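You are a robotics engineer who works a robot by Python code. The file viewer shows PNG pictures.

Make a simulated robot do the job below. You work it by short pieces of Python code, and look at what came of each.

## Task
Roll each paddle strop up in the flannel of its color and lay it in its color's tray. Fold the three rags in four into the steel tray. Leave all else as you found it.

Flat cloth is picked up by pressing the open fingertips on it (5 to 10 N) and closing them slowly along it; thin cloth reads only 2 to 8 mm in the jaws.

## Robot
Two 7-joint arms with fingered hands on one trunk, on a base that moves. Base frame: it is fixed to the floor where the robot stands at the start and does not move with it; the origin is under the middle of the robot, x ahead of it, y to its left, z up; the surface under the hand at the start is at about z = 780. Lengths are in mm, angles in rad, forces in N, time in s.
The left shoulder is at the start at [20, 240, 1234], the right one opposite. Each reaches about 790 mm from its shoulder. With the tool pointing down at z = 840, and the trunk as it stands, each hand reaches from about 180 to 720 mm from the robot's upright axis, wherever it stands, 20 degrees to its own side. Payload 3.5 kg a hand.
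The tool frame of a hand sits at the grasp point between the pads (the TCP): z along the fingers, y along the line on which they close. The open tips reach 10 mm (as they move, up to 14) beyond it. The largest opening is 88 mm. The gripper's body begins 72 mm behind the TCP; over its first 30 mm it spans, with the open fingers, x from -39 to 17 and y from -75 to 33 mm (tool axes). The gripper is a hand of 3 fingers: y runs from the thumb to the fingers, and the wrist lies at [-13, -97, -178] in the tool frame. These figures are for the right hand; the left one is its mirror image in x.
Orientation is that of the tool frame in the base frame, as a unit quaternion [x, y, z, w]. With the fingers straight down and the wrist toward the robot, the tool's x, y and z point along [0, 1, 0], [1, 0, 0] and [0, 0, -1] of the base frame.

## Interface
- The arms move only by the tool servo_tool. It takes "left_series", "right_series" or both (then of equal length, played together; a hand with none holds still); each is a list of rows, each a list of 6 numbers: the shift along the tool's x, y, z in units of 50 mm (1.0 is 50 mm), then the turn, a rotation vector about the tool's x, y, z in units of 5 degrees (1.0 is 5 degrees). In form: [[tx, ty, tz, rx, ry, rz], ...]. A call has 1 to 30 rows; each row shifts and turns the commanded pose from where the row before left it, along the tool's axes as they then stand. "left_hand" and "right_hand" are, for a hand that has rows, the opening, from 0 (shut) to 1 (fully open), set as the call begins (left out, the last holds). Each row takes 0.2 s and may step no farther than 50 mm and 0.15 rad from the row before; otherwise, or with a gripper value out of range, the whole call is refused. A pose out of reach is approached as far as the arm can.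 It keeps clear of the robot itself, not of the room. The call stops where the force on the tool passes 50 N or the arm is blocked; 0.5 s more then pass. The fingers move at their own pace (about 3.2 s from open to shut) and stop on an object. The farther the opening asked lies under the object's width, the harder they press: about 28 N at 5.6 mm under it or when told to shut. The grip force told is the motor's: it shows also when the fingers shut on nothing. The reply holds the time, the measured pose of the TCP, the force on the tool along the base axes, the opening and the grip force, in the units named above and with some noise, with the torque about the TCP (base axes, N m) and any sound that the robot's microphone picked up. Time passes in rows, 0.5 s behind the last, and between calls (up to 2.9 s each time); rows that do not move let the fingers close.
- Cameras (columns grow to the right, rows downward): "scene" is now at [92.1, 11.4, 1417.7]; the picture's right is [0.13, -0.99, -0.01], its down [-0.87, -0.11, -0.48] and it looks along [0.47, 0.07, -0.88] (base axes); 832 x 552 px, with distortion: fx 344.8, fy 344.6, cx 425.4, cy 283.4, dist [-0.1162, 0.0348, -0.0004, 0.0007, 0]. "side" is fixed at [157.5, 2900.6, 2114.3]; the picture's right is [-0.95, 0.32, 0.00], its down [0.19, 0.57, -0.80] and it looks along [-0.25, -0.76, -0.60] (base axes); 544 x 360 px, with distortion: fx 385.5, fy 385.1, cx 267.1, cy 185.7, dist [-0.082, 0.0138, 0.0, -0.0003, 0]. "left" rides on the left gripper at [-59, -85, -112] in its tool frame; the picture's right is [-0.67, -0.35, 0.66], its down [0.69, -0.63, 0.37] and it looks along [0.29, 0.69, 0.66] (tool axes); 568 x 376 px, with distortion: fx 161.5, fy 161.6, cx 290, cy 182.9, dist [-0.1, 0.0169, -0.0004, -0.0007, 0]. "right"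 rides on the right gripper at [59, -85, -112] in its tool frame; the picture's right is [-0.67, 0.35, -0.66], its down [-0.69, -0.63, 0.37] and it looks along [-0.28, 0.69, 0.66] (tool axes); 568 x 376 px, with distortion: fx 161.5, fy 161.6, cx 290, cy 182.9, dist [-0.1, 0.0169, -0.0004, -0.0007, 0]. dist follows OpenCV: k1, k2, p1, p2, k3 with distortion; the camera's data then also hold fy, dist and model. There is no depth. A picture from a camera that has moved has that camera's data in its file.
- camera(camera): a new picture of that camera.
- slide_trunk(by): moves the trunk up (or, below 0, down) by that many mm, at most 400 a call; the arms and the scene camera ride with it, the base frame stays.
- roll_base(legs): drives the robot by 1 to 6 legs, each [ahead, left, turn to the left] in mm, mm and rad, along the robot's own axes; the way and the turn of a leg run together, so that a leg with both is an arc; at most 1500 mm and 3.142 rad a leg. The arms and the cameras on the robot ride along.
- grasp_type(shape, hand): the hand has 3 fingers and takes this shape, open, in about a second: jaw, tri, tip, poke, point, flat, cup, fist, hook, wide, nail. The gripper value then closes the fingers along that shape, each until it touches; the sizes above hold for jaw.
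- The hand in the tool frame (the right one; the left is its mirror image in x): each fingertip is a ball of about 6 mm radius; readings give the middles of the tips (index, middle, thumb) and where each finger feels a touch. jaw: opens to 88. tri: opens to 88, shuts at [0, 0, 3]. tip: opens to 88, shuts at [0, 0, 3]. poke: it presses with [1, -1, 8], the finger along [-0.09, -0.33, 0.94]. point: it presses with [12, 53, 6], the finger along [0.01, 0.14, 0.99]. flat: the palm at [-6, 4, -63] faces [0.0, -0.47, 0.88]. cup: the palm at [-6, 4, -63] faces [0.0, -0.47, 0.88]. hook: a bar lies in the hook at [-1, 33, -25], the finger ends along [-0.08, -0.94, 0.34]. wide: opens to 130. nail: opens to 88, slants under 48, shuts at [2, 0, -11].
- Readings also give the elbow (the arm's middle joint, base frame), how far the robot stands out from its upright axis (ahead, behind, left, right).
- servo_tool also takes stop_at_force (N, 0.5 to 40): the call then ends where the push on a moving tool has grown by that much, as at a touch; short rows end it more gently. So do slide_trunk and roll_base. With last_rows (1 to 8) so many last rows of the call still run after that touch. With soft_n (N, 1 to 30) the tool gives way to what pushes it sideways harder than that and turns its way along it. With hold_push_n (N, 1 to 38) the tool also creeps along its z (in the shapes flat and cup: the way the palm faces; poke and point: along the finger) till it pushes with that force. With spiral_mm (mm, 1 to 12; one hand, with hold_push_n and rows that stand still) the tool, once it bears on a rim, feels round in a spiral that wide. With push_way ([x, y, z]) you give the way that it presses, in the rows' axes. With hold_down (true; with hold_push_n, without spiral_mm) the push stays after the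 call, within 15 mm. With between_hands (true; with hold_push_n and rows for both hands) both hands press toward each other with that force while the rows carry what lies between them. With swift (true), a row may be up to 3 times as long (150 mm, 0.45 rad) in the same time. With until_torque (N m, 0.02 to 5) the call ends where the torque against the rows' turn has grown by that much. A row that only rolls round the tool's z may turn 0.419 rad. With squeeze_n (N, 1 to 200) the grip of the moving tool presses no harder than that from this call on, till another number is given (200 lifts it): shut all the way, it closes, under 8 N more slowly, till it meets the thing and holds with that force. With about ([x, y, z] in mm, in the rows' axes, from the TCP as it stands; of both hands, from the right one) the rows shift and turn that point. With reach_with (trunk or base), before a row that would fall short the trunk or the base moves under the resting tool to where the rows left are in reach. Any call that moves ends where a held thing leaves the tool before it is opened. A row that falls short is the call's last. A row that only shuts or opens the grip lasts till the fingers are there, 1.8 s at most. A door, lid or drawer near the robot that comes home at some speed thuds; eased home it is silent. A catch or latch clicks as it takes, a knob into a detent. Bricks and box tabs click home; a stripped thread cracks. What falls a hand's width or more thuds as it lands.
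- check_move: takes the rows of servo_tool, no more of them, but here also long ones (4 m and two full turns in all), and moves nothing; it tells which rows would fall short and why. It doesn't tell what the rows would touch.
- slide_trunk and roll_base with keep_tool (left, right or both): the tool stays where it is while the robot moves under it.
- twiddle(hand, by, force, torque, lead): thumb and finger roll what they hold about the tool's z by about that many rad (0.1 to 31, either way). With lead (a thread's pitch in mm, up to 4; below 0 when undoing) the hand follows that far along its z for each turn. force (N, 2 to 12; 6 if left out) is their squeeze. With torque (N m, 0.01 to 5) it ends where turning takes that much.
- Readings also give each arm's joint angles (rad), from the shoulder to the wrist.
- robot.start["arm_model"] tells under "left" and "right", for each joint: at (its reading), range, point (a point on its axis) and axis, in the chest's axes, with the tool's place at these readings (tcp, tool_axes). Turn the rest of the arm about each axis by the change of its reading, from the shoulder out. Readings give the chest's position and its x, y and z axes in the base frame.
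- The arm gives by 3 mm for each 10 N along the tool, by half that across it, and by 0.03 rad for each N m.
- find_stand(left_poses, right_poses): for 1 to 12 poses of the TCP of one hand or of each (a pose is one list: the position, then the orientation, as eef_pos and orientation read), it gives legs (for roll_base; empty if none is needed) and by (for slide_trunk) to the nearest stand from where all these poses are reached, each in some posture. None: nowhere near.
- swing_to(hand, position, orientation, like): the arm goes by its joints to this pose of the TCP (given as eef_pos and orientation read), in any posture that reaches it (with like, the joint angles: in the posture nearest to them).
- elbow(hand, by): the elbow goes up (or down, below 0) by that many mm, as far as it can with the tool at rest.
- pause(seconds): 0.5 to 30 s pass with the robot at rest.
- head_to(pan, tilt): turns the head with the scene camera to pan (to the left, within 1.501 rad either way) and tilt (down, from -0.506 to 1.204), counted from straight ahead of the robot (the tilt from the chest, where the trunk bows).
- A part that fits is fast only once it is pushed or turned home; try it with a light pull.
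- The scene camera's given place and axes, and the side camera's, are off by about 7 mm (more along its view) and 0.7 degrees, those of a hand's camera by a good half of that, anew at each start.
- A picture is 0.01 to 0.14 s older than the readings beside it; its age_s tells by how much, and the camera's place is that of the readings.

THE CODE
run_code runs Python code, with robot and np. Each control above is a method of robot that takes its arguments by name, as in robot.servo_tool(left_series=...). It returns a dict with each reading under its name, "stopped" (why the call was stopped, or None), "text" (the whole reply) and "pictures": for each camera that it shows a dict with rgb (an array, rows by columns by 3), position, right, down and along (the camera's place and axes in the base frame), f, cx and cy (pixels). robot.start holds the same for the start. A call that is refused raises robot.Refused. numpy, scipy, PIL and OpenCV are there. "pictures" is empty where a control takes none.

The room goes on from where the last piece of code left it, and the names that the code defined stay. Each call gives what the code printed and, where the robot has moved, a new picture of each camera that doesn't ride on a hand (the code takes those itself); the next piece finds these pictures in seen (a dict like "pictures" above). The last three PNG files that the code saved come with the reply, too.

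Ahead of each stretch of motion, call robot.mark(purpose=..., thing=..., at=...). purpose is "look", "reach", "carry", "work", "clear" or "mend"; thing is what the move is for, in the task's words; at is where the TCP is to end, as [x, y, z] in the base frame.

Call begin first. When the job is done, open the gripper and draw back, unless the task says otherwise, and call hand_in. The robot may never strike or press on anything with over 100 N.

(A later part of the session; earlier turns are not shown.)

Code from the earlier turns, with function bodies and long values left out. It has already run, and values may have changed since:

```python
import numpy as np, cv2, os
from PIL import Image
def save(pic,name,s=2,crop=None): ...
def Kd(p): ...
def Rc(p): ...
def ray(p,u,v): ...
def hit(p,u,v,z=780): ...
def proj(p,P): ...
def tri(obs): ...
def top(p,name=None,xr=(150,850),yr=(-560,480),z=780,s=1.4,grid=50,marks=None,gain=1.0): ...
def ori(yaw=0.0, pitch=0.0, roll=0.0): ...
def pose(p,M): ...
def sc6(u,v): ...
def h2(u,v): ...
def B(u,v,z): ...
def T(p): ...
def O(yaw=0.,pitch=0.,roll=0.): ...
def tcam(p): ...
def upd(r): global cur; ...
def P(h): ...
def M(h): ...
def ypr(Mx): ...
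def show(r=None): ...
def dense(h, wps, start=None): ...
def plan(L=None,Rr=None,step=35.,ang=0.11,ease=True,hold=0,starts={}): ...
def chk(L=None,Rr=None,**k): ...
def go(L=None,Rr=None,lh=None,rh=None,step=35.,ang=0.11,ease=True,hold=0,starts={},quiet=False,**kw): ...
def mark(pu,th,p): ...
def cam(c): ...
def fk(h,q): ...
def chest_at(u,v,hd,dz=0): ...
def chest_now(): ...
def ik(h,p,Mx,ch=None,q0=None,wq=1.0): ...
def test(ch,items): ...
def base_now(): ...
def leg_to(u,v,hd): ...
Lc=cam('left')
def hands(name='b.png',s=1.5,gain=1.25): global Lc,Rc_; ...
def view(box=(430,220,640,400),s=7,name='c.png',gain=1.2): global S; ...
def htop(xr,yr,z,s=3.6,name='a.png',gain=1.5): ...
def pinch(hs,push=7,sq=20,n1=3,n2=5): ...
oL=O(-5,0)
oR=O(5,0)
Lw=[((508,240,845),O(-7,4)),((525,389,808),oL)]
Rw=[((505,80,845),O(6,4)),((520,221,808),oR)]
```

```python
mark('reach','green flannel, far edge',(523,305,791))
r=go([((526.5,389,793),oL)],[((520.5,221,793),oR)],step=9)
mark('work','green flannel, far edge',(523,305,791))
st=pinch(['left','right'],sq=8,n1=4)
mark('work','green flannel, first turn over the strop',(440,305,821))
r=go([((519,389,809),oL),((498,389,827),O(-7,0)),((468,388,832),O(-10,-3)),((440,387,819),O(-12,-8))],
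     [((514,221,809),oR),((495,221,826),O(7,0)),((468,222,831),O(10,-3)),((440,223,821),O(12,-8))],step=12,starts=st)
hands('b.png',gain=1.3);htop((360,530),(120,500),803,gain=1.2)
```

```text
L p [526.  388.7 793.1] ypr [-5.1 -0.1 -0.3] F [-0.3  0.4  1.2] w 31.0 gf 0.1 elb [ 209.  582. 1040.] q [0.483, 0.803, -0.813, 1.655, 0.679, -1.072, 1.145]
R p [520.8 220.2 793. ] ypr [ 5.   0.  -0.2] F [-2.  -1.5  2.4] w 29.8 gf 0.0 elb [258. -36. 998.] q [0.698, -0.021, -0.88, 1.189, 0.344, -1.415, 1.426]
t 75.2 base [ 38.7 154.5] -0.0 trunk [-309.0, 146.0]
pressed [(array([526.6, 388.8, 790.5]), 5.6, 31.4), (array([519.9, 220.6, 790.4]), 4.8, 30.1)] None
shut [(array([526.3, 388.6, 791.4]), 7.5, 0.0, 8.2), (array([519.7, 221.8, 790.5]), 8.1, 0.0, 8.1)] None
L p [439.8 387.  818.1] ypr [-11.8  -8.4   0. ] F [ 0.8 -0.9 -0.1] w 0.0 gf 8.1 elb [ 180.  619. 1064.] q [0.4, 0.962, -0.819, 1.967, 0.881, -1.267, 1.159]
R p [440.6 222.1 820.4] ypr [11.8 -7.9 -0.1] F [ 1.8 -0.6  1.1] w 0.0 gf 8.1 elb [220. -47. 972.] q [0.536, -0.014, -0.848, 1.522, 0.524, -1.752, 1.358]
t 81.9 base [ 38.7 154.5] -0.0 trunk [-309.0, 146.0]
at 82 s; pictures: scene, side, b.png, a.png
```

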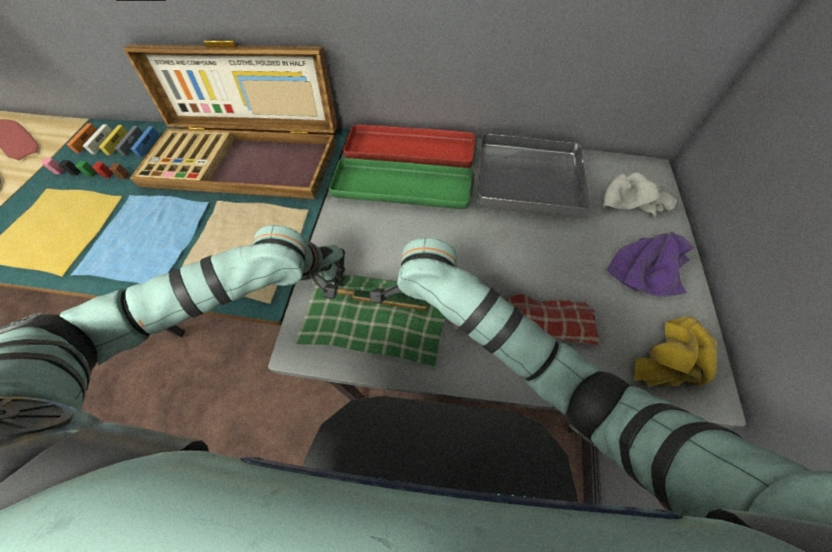

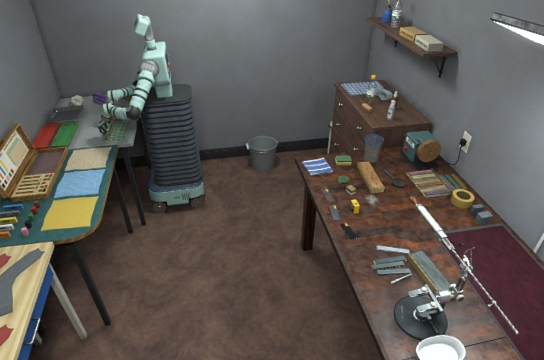

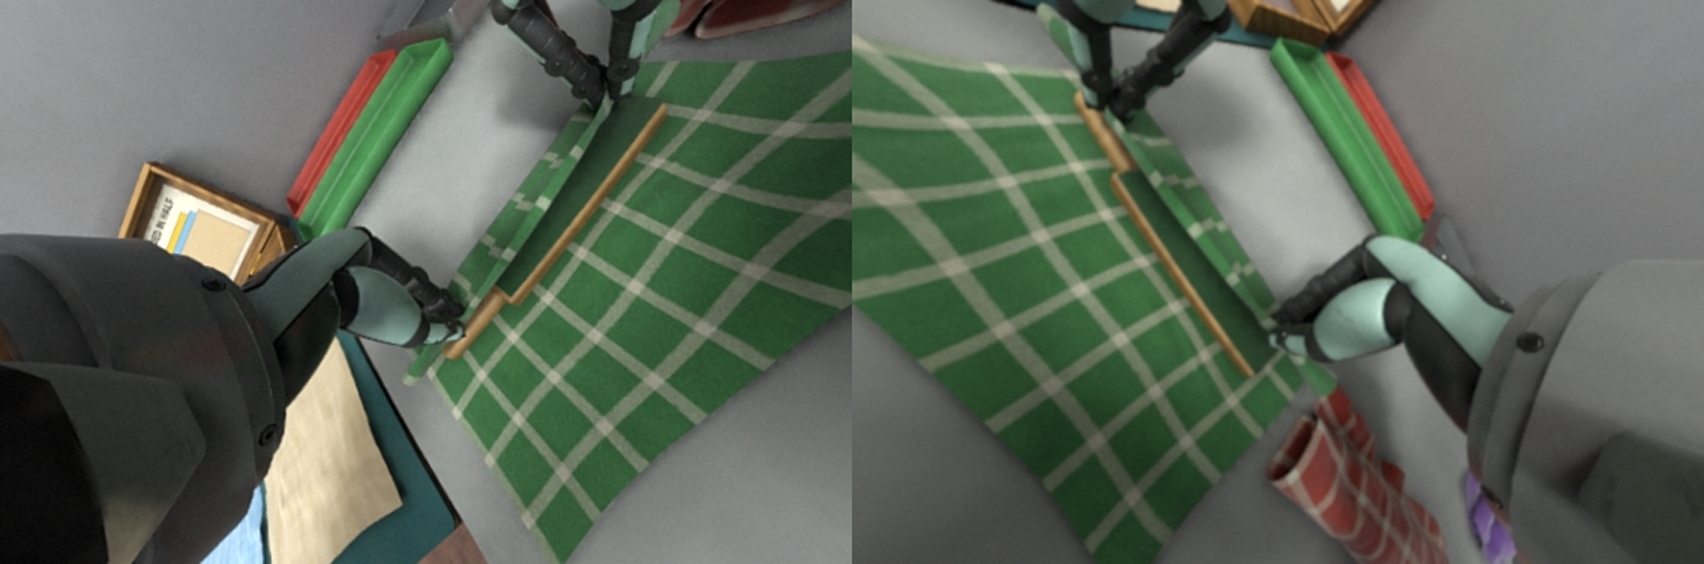

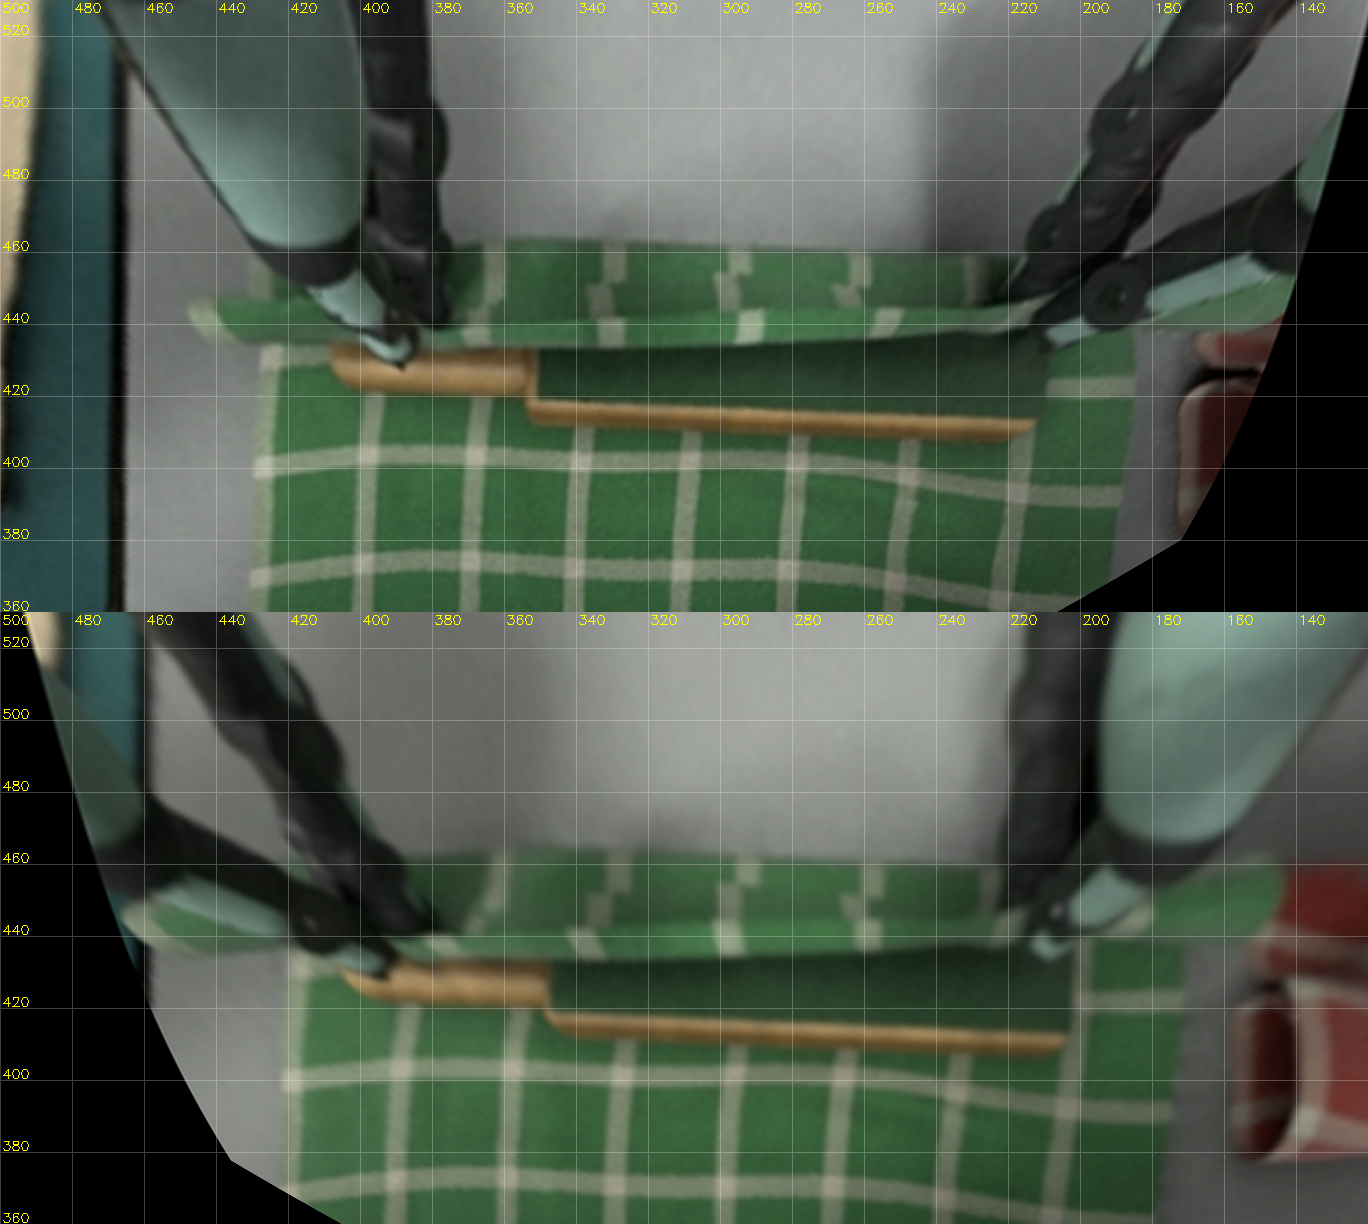

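```python
oL=O(-14,-15);oR=O(12,-15)
mark('work','green flannel, hem over the strop',(372,305,805))
r=go([((446,384,821),oL),((448,381,818),None)],[((445,226,823),oR),((446,228,821),None)],lh=0.35,rh=0.35,step=3,quiet=True)
r=go([((445,381,814),oL),((401,381,813),None),((387,381,807),None),((375,381,804),None),((360,384,820),O(-12,-8)),((338,388,812),O(-8,0))],
     [((443,228,817),oR),((393,228,816.5),None),((381,228,810),None),((371,228,805),None),((356,228,820),O(8,-8)),((332,228,812),O(4,0))],step=10)
hands('b.png',gain=1.3);htop((280,490),(120,500),782,gain=1.2)
```

```text
L p [338.3 388.3 812.9] ypr [-8.  -0.2 -0.3] F [0.8 0.2 1.4] w 30.4 gf 0.0 elb [  84.  642. 1062.] q [0.033, 1.044, -0.805, 2.278, 0.401, -1.222, 1.421]
R p [332.1 228.5 812.2] ypr [ 3.9 -0.2 -0. ] F [ 0.1 -0.9  0.1] w 29.8 gf 0.0 elb [161. -65. 944.] q [0.34, 0.033, -1.171, 1.777, 0.3, -1.957, 1.81]
t 87.0 base [ 38.7 154.5] -0.0 trunk [-309.0, 146.0]
at 87 s; pictures: scene, side, b.png, a.png
```

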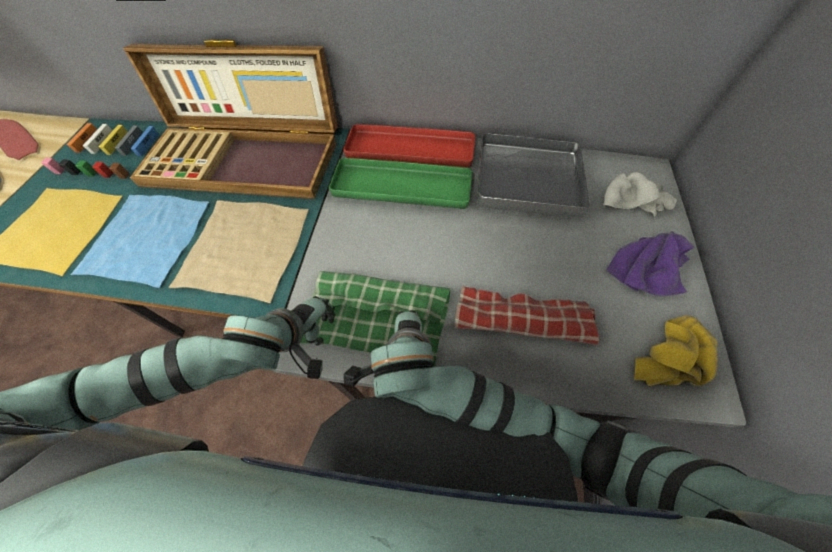

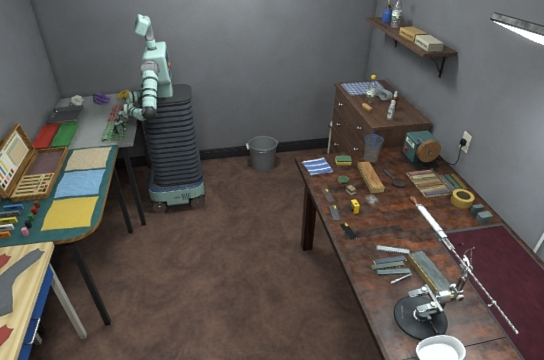

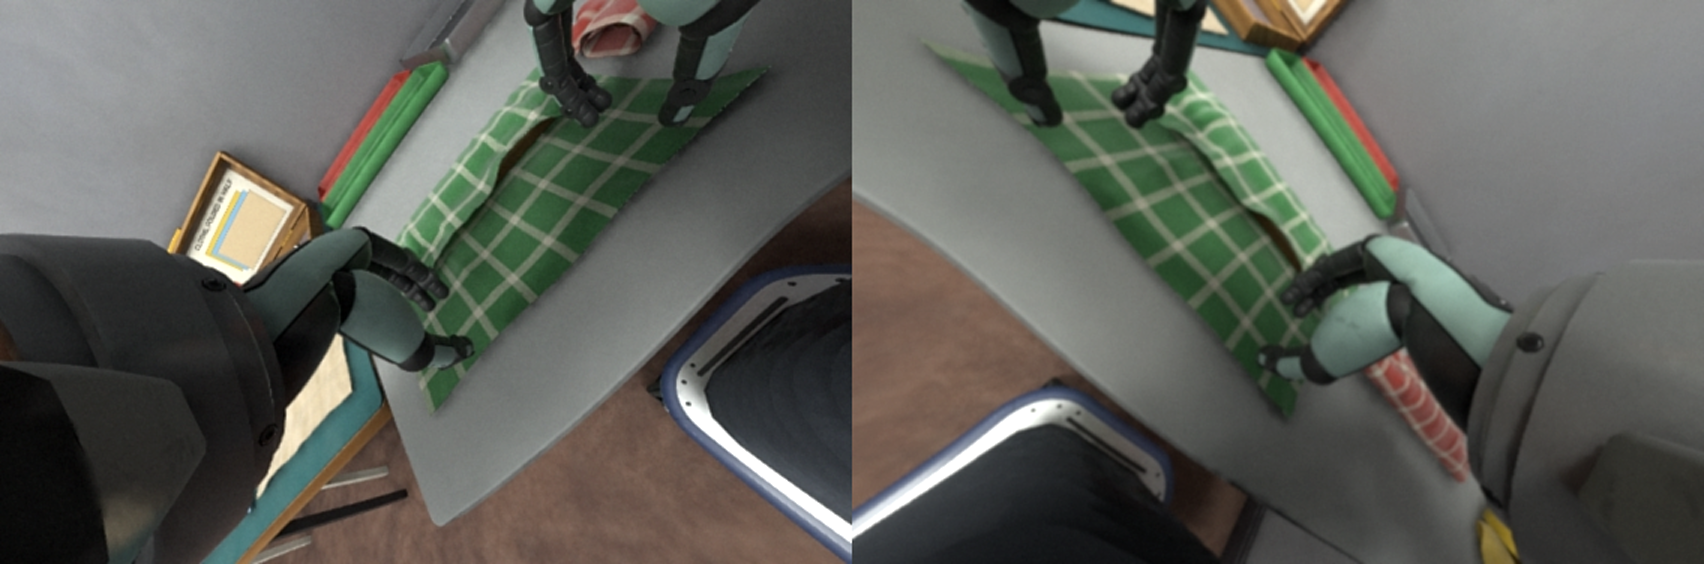

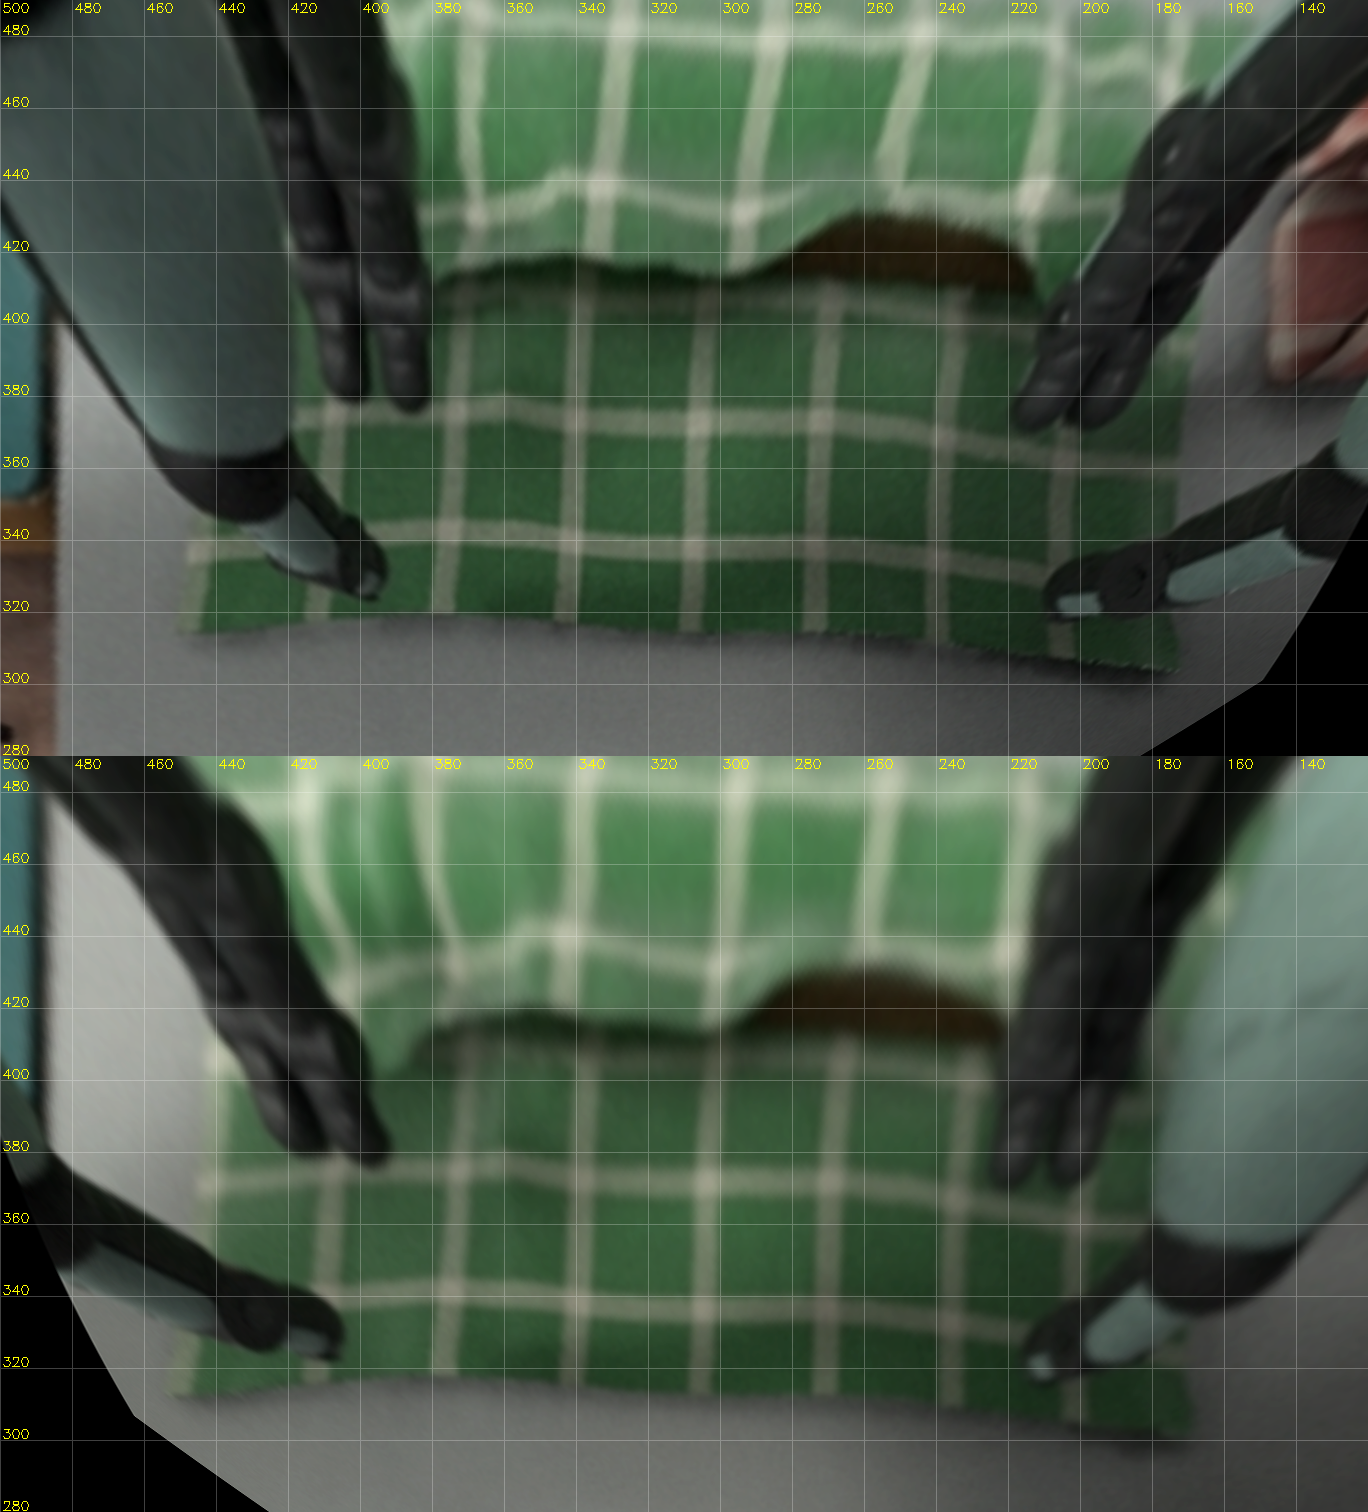

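```python
oL=O(-8,0);oR=O(2,0)
mark('reach','green flannel, near edge',(339,310,791))
r=go([((344,391,793),oL)],[((334.5,228,793),oR)],step=9)
mark('work','green flannel, near edge',(339,310,791))
st=pinch(['left','right'],sq=8,n1=4)
mark('work','green flannel, second turn over the strop',(452,310,820))
r=go([((351,391,812),oL),((367,391,830),None),((400,391,841),O(-9,-3)),((432,391,828),O(-10,-6)),((453,392,818),O(-10,-6))],
     [((342,228,812),oR),((360,228,830),O(4,0)),((396,228,841),O(6,-3)),((430,228,830),O(8,-6)),((451,227,821),O(8,-6))],step=12,starts=st)
hands('b.png',gain=1.3);htop((360,530),(120,500),805,gain=1.2)
```

```text
L p [344.2 391.4 792.8] ypr [-8.   0.1  0.3] F [-0.4 -0.9  0.1] w 30.4 gf 0.1 elb [  85.  636. 1054.] q [0.037, 1.011, -0.824, 2.197, 0.346, -1.161, 1.398]
R p [334.3 227.9 792.5] ypr [ 1.8  0.2 -0.2] F [-1.9 -1.3  1.4] w 29.8 gf 0.0 elb [163. -66. 946.] q [0.353, 0.035, -1.197, 1.703, 0.267, -1.904, 1.864]
t 88.2 base [ 38.7 154.5] -0.0 trunk [-309.0, 146.0]
pressed [(array([344.1, 391.2, 790.3]), 7.5, 31.4), (array([333.8, 227.8, 790.1]), 5.3, 31.0)] None
shut [(array([343.4, 390.2, 791.1]), 6.5, 0.0, 7.8), (array([333.4, 228.7, 791. ]), 7.2, 0.0, 7.4)] None
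L p [453.5 392.2 817.4] ypr [-10.   -6.   -0.2] F [-0.4 -2.   0.9] w 0.0 gf 8.5 elb [ 179.  618. 1063.] q [0.398, 0.958, -0.808, 1.939, 0.831, -1.218, 1.168]
R p [452.1 227.2 820.6] ypr [ 8.1 -6.3  0.2] F [-2.7  0.3 -0.4] w 0.0 gf 7.7 elb [245. -53. 986.] q [0.635, 0.03, -0.941, 1.48, 0.571, -1.735, 1.527]
t 95.7 base [ 38.7 154.5] -0.0 trunk [-309.0, 146.0]
at 96 s; pictures: scene, side, b.png, a.png
```

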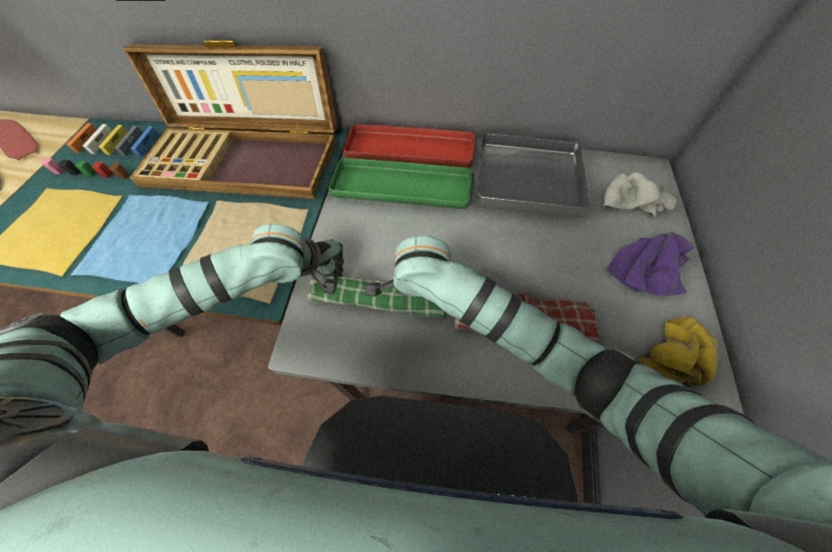

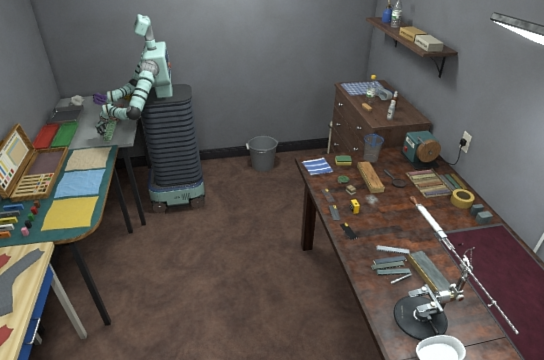

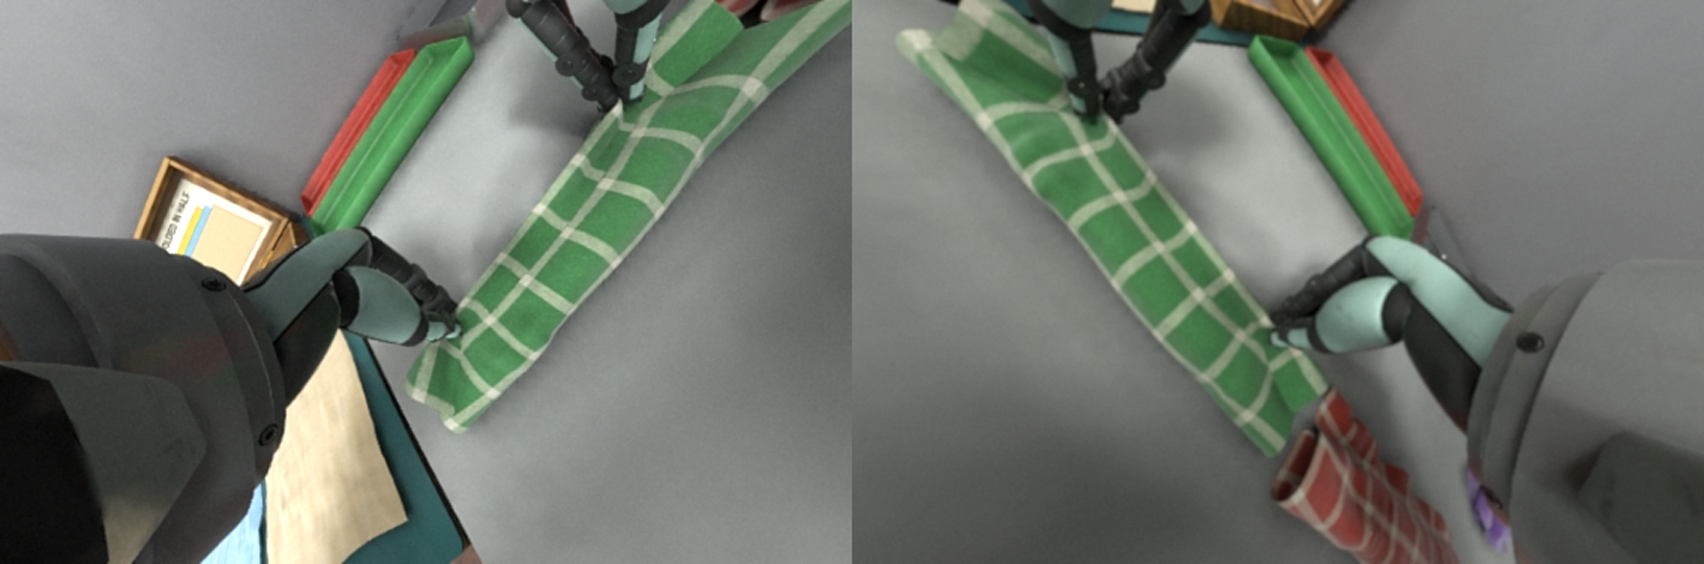

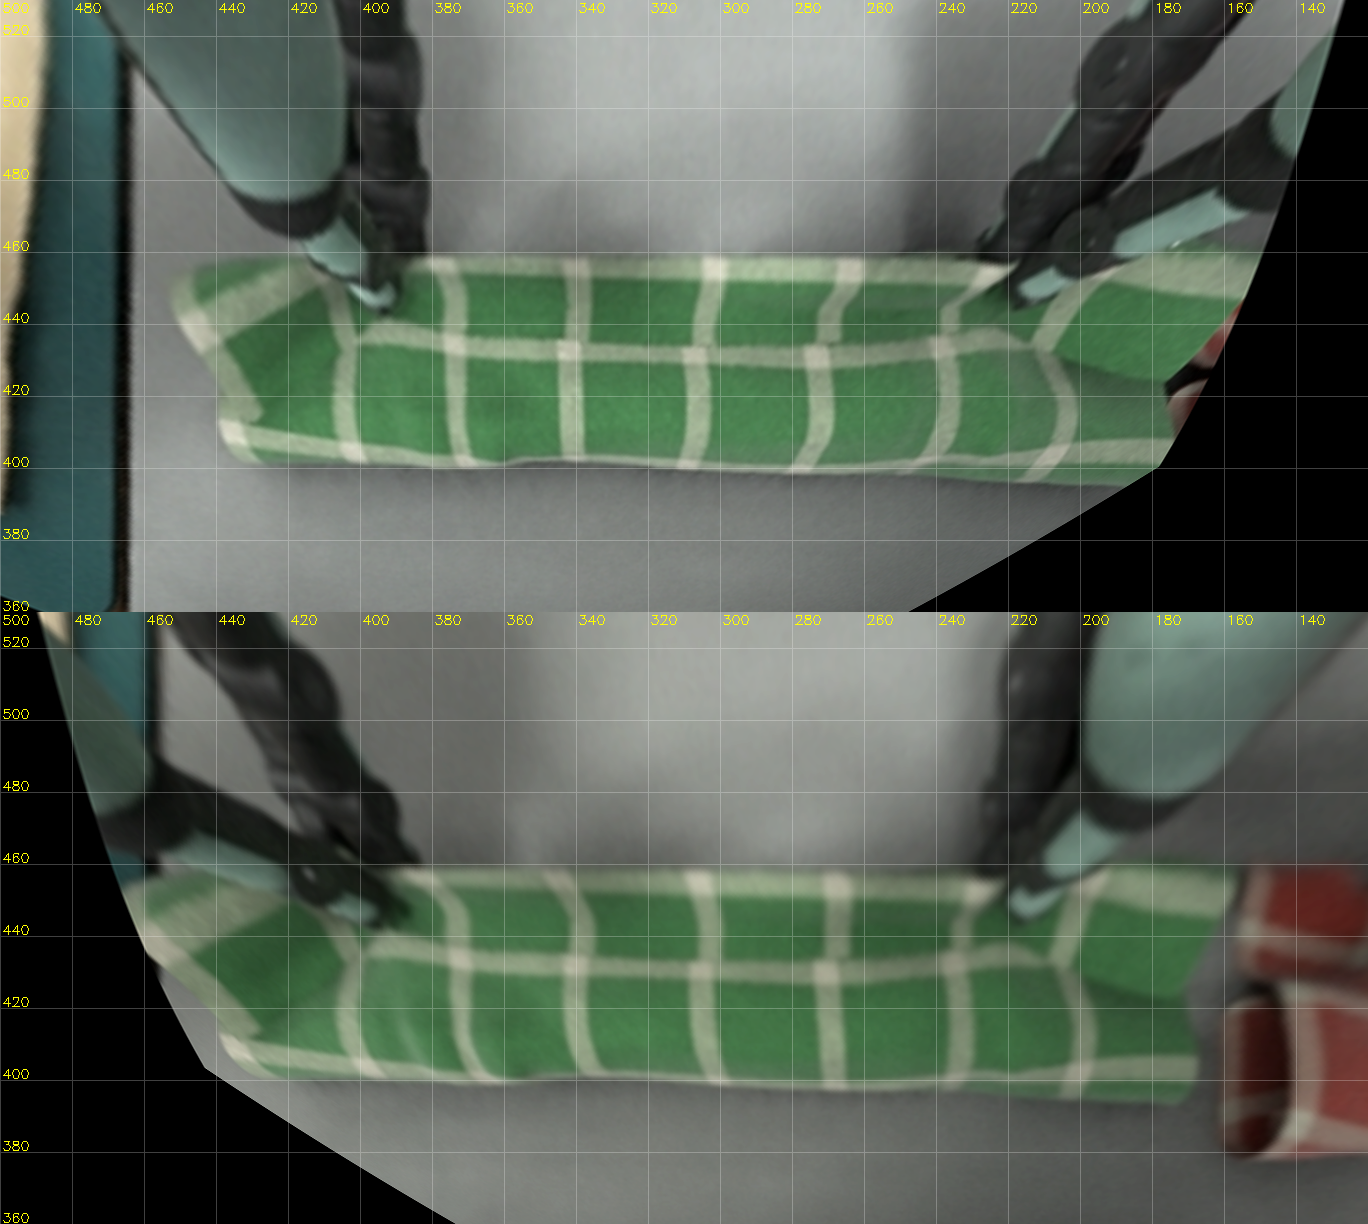

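```python
mark('work','green flannel, hem of the roll',(503,310,806))
oL=O(-10,10);oR=O(8,10)
r=go([((447,390,821),O(-10,2)),((441,387,820),oL)],[((446,227,824),O(8,2)),((440,229,823),oR)],lh=0.35,rh=0.35,step=8,ang=0.08,quiet=True)
r=go([((443,387,814),oL),((475,387,814),None),((489,387,807),None),((501,387,802),None),((505,387,830),None)],
     [((442,229,817),oR),((476,229,817),None),((490,229,809),None),((501,229,802),None),((505,229,830),None)],step=9)
hands('b.png',gain=1.3);htop((360,530),(120,500),800,gain=1.2);view((290,240,620,380),5)
```

```text
L p [504.3 386.5 829.8] ypr [-9.9 10.   0.2] F [-0.1 -0.5  0.8] w 29.4 gf 0.1 elb [ 174.  610. 1049.] q [0.368, 0.911, -0.784, 1.883, 0.464, -0.977, 1.208]
R p [505.2 228.5 829.7] ypr [8.  9.7 0.3] F [-3.7 -2.8 -2.1] w 29.8 gf 0.1 elb [266. -66. 999.] q [0.714, 0.096, -1.058, 1.429, 0.3, -1.485, 1.614]
t 100.6 base [ 38.7 154.5] -0.0 trunk [-309.0, 146.0]
at 101 s; pictures: scene, side, b.png, a.png, c.png
```

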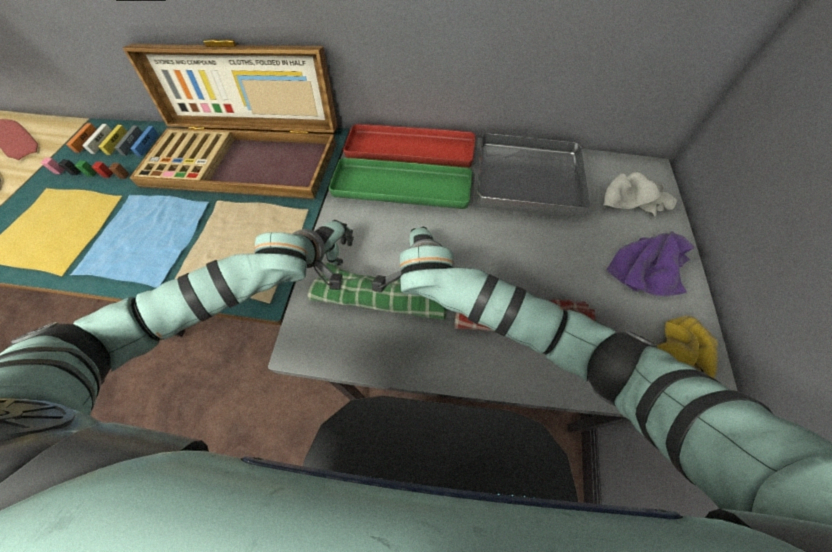

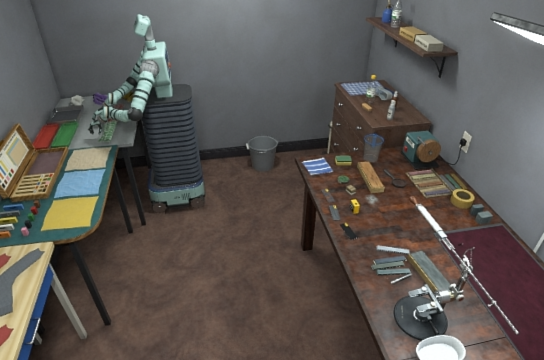

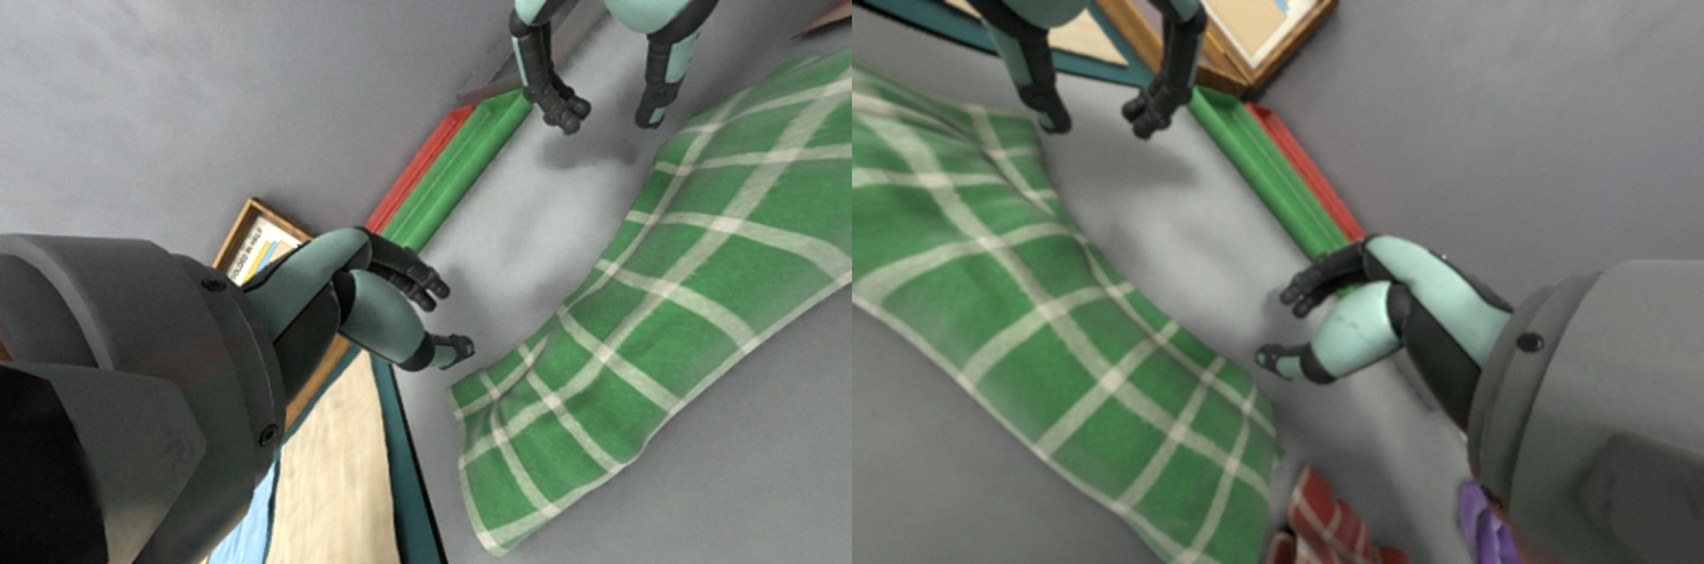

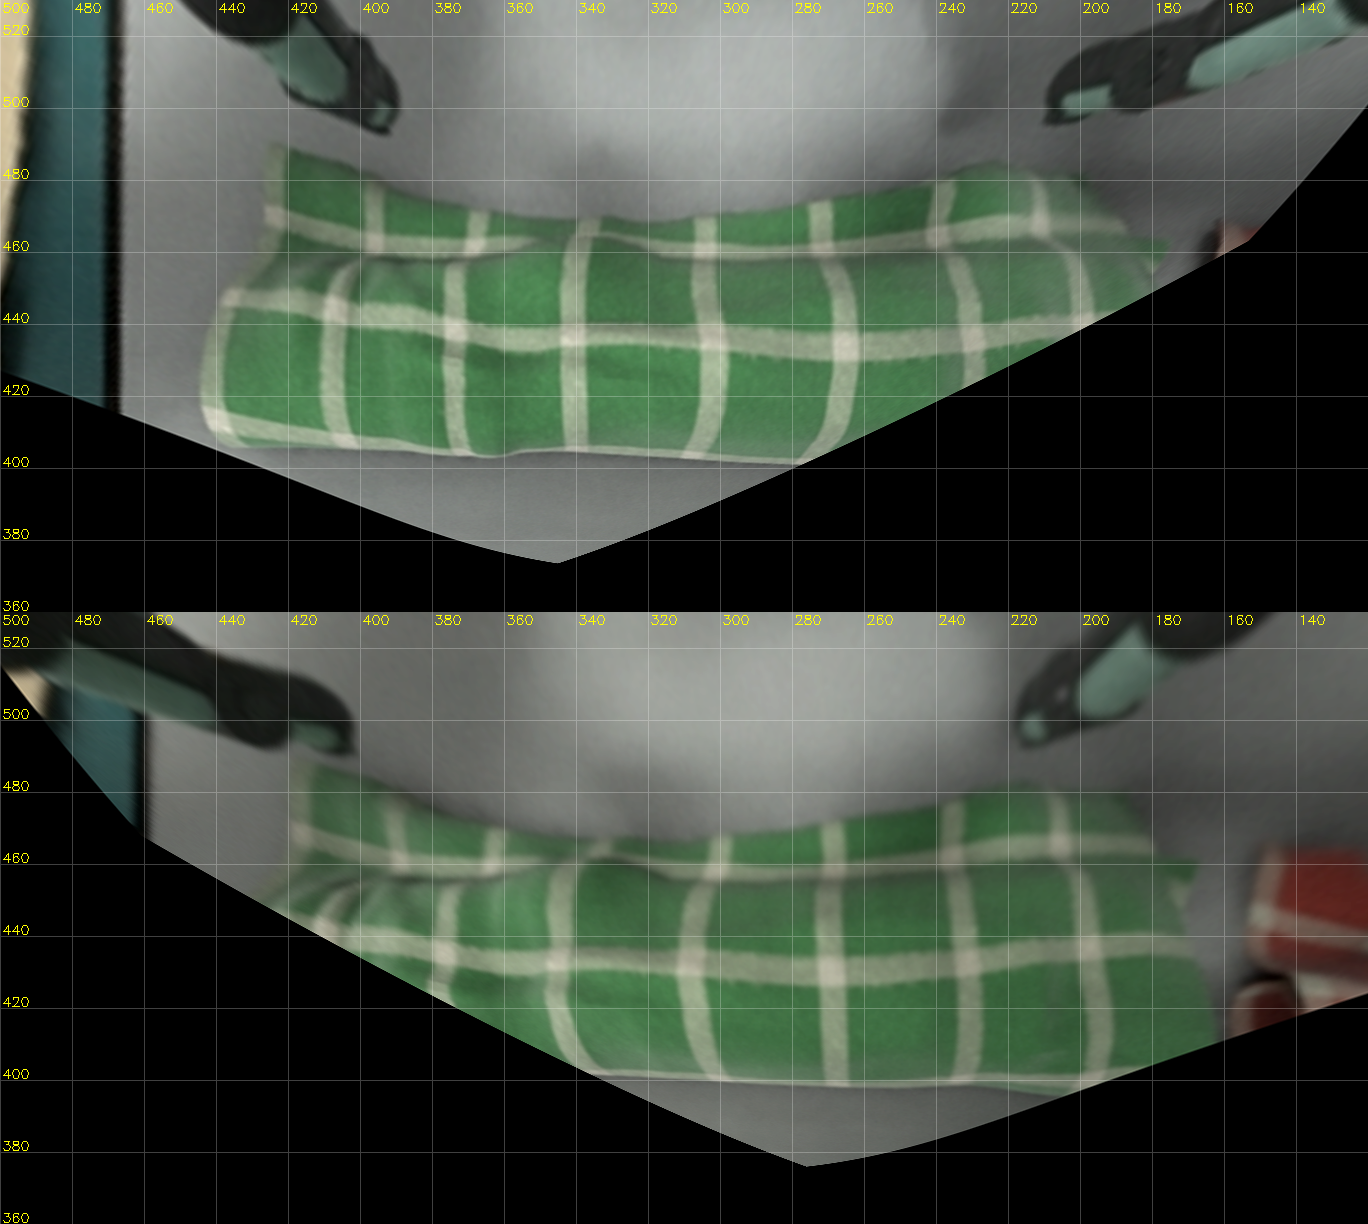

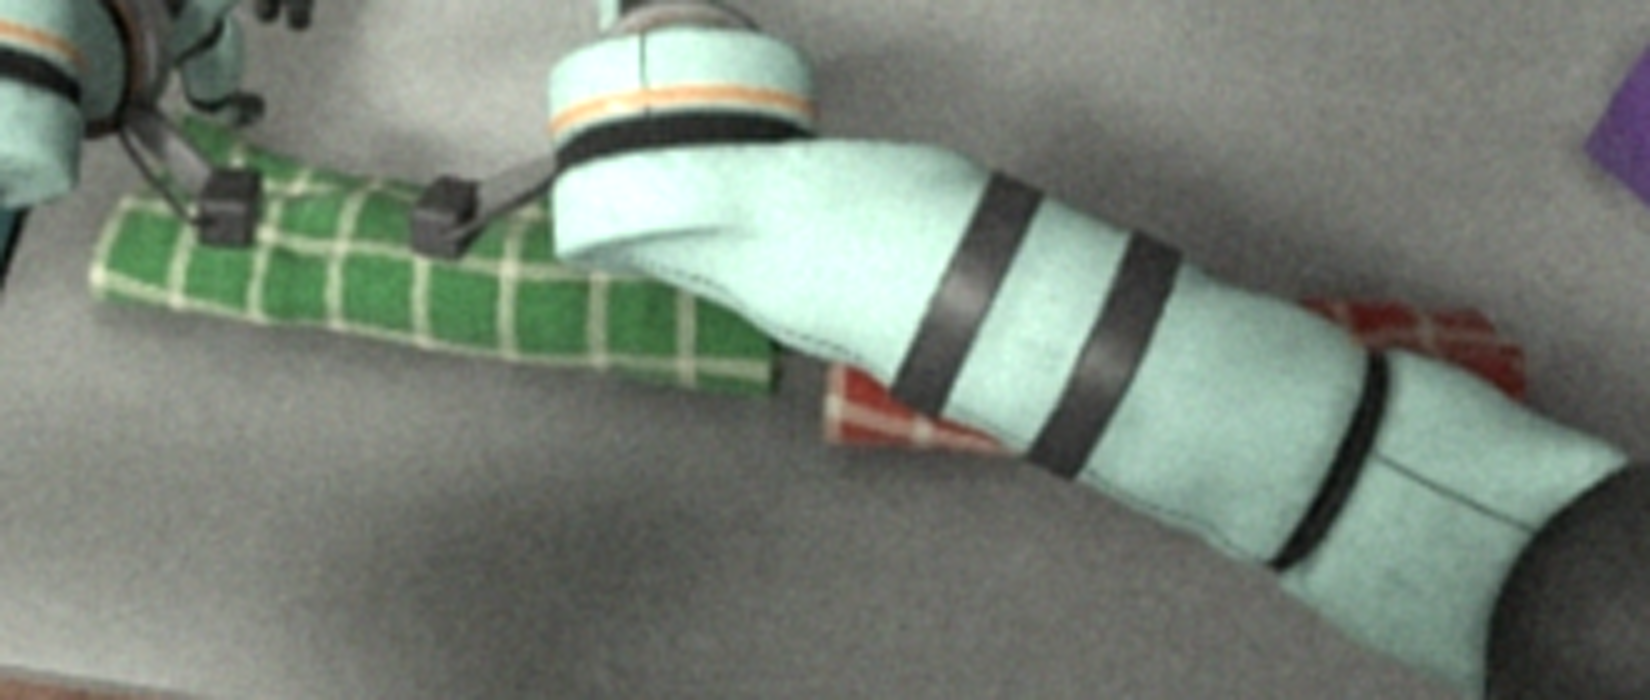

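```python
def minpitch(ch,h,p,yaw=0,qmin=0.45):
    q0=[0.5,0.6,0,1.0,0.4,-0.8,0.8]
    for pit in range(0,60,3):
        e,q,pts=ik(h,np.array(p,float),O(yaw,pit),ch,q0=q0,wq=0.3)
        if e<1 and q[3]>qmin: return pit,pts[3].round().tolist()
    return None
for hd in (-30,-40,-50,-60):
    for dz in (-60,-90,-130):
        ch=chest_at(30,155,hd,dz)
        print(hd,dz,'red',minpitch(ch,'left',(897,305,803)),'green',minpitch(ch,'left',(750,305,800)))
for dz in (-60,-90,-130):
    ch=chest_at(45,155,0,dz)
    print(dz,'steel',minpitch(ch,'right',(775,-5,800)),minpitch(ch,'right',(810,-5,800)),'white',minpitch(ch,'right',(755,-215,795),-10))
```

```text
-30 -60 red None green (0, [385.0, 420.0, 963.0])
-30 -90 red None green (0, [389.0, 423.0, 938.0])
-30 -130 red (21, [463.0, 354.0, 987.0]) green (0, [397.0, 426.0, 907.0])
-40 -60 red (18, [478.0, 344.0, 1030.0]) green (0, [391.0, 435.0, 960.0])
-40 -90 red (12, [485.0, 345.0, 1015.0]) green (0, [396.0, 439.0, 936.0])
-40 -130 red (6, [497.0, 339.0, 1001.0]) green (0, [405.0, 444.0, 908.0])
-50 -60 red (6, [503.0, 331.0, 1038.0]) green (0, [393.0, 439.0, 964.0])
-50 -90 red (3, [507.0, 335.0, 1018.0]) green (0, [397.0, 443.0, 940.0])
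-50 -130 red (0, [514.0, 337.0, 993.0]) green (0, [405.0, 446.0, 910.0])
-60 -60 red (0, [520.0, 317.0, 1043.0]) green (0, [390.0, 433.0, 970.0])
-60 -90 red (0, [515.0, 333.0, 1014.0]) green (0, [393.0, 435.0, 944.0])
-60 -130 red (0, [514.0, 345.0, 980.0]) green (0, [400.0, 437.0, 911.0])
-60 steel None None white (21, [333.0, -162.0, 1022.0])
-90 steel (18, [353.0, -71.0, 1005.0]) None white (12, [347.0, -160.0, 1015.0])
-130 steel (12, [363.0, -72.0, 983.0]) None white (6, [359.0, -159.0, 1000.0])
at 101 s; pictures: none, as the robot has not moved
```

```python
Lw=[((470,372,856),O(8,5)),((420,350,862),O(30,0))]
Rw=[((480,120,880),O(5,5)),((420,-60,985),O(0,0))]
print(chk(Lw,Rw))
mark('reach','red roll',(420,350,862))
r=go(Lw,Rw,lh=0.85,rh=0.4)
r=upd(robot.slide_trunk(by=-90,keep_tool='left'));show(r)
mark('reach','red roll',(420,-12,862))
r=upd(robot.roll_base(legs=[leg_to(30,155,-50)]));show(r)
hands('b.png',gain=1.3);S=cam('scene')
a=top(Lc,None,xr=(340,500),yr=(-180,200),z=798,s=3.6,grid=20,gain=1.4);b=top(S,None,xr=(340,500),yr=(-180,200),z=798,s=3.6,grid=20,gain=1.2)
Image.fromarray(np.vstack([a,b])).save('a.png')
```

```text
every row is in reach
left fingertips at the last pose, as now bent (base frame): [[485.0, 295.0, 859.0], [479.0, 308.0, 859.0], [443.0, 283.0, 859.0]]
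right fingertips at the last pose, as now bent (base frame): [[429.0, -113.0, 982.0], [427.0, -126.0, 982.0], [386.0, -112.0, 982.0]]
L p [420.3 349.9 861.8] ypr [29.8 -0.2  0.1] F [ 0.2 -0.2  1.2] w 75.5 gf 0.1 elb [132. 504. 958.] q [0.182, 0.44, -0.567, 2.142, 0.592, -2.166, 1.909]
R p [419.9 -60.6 985.9] ypr [ 0.1  0.2 -0.2] F [-0.9 -1.2 -1. ] w 34.2 gf 0.1 elb [ 177. -277. 1022.] q [0.339, 0.742, -0.353, 2.433, 1.216, -2.19, 1.604]
t 103.4 base [ 38.7 154.5] -0.0 trunk [-309.0, 146.0]
L p [420.3 349.  862.1] ypr [29.8 -0.1  0.1] F [0.1 0.1 0. ] w 75.5 gf 0.0 elb [153. 417. 839.] q [0.25, 0.126, -0.325, 2.421, 0.778, -2.737, 1.857]
R p [420.5 -61.2 887. ] ypr [ 0.1 -1.  -0.2] F [-0.7 -1.7  1.3] w 34.2 gf 0.1 elb [ 198. -295.  939.] q [0.393, 0.84, -0.372, 2.522, 1.26, -2.203, 1.717]
t 105.3 base [ 38.7 154.5] -0.0 trunk [-219.0, 236.0]
L p [426.2 -13.8 862.4] ypr [-20.3  -0.1   0.2] F [-0.4 -0.1  0.1] w 75.5 gf 0.0 elb [307. 235. 840.] q [0.25, 0.127, -0.325, 2.417, 0.778, -2.735, 1.857]
R p [ 112.1 -277.6  886.7] ypr [-49.8  -1.   -0.2] F [-0.4  1.  -0.1] w 34.2 gf 0.0 elb [-211. -257.  939.] q [0.391, 0.838, -0.374, 2.519, 1.255, -2.199, 1.712]
t 107.8 base [ 24.3 154.4] -50.0 trunk [-218.0, 236.0]
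at 108 s; pictures: scene, side, b.png, a.png
```

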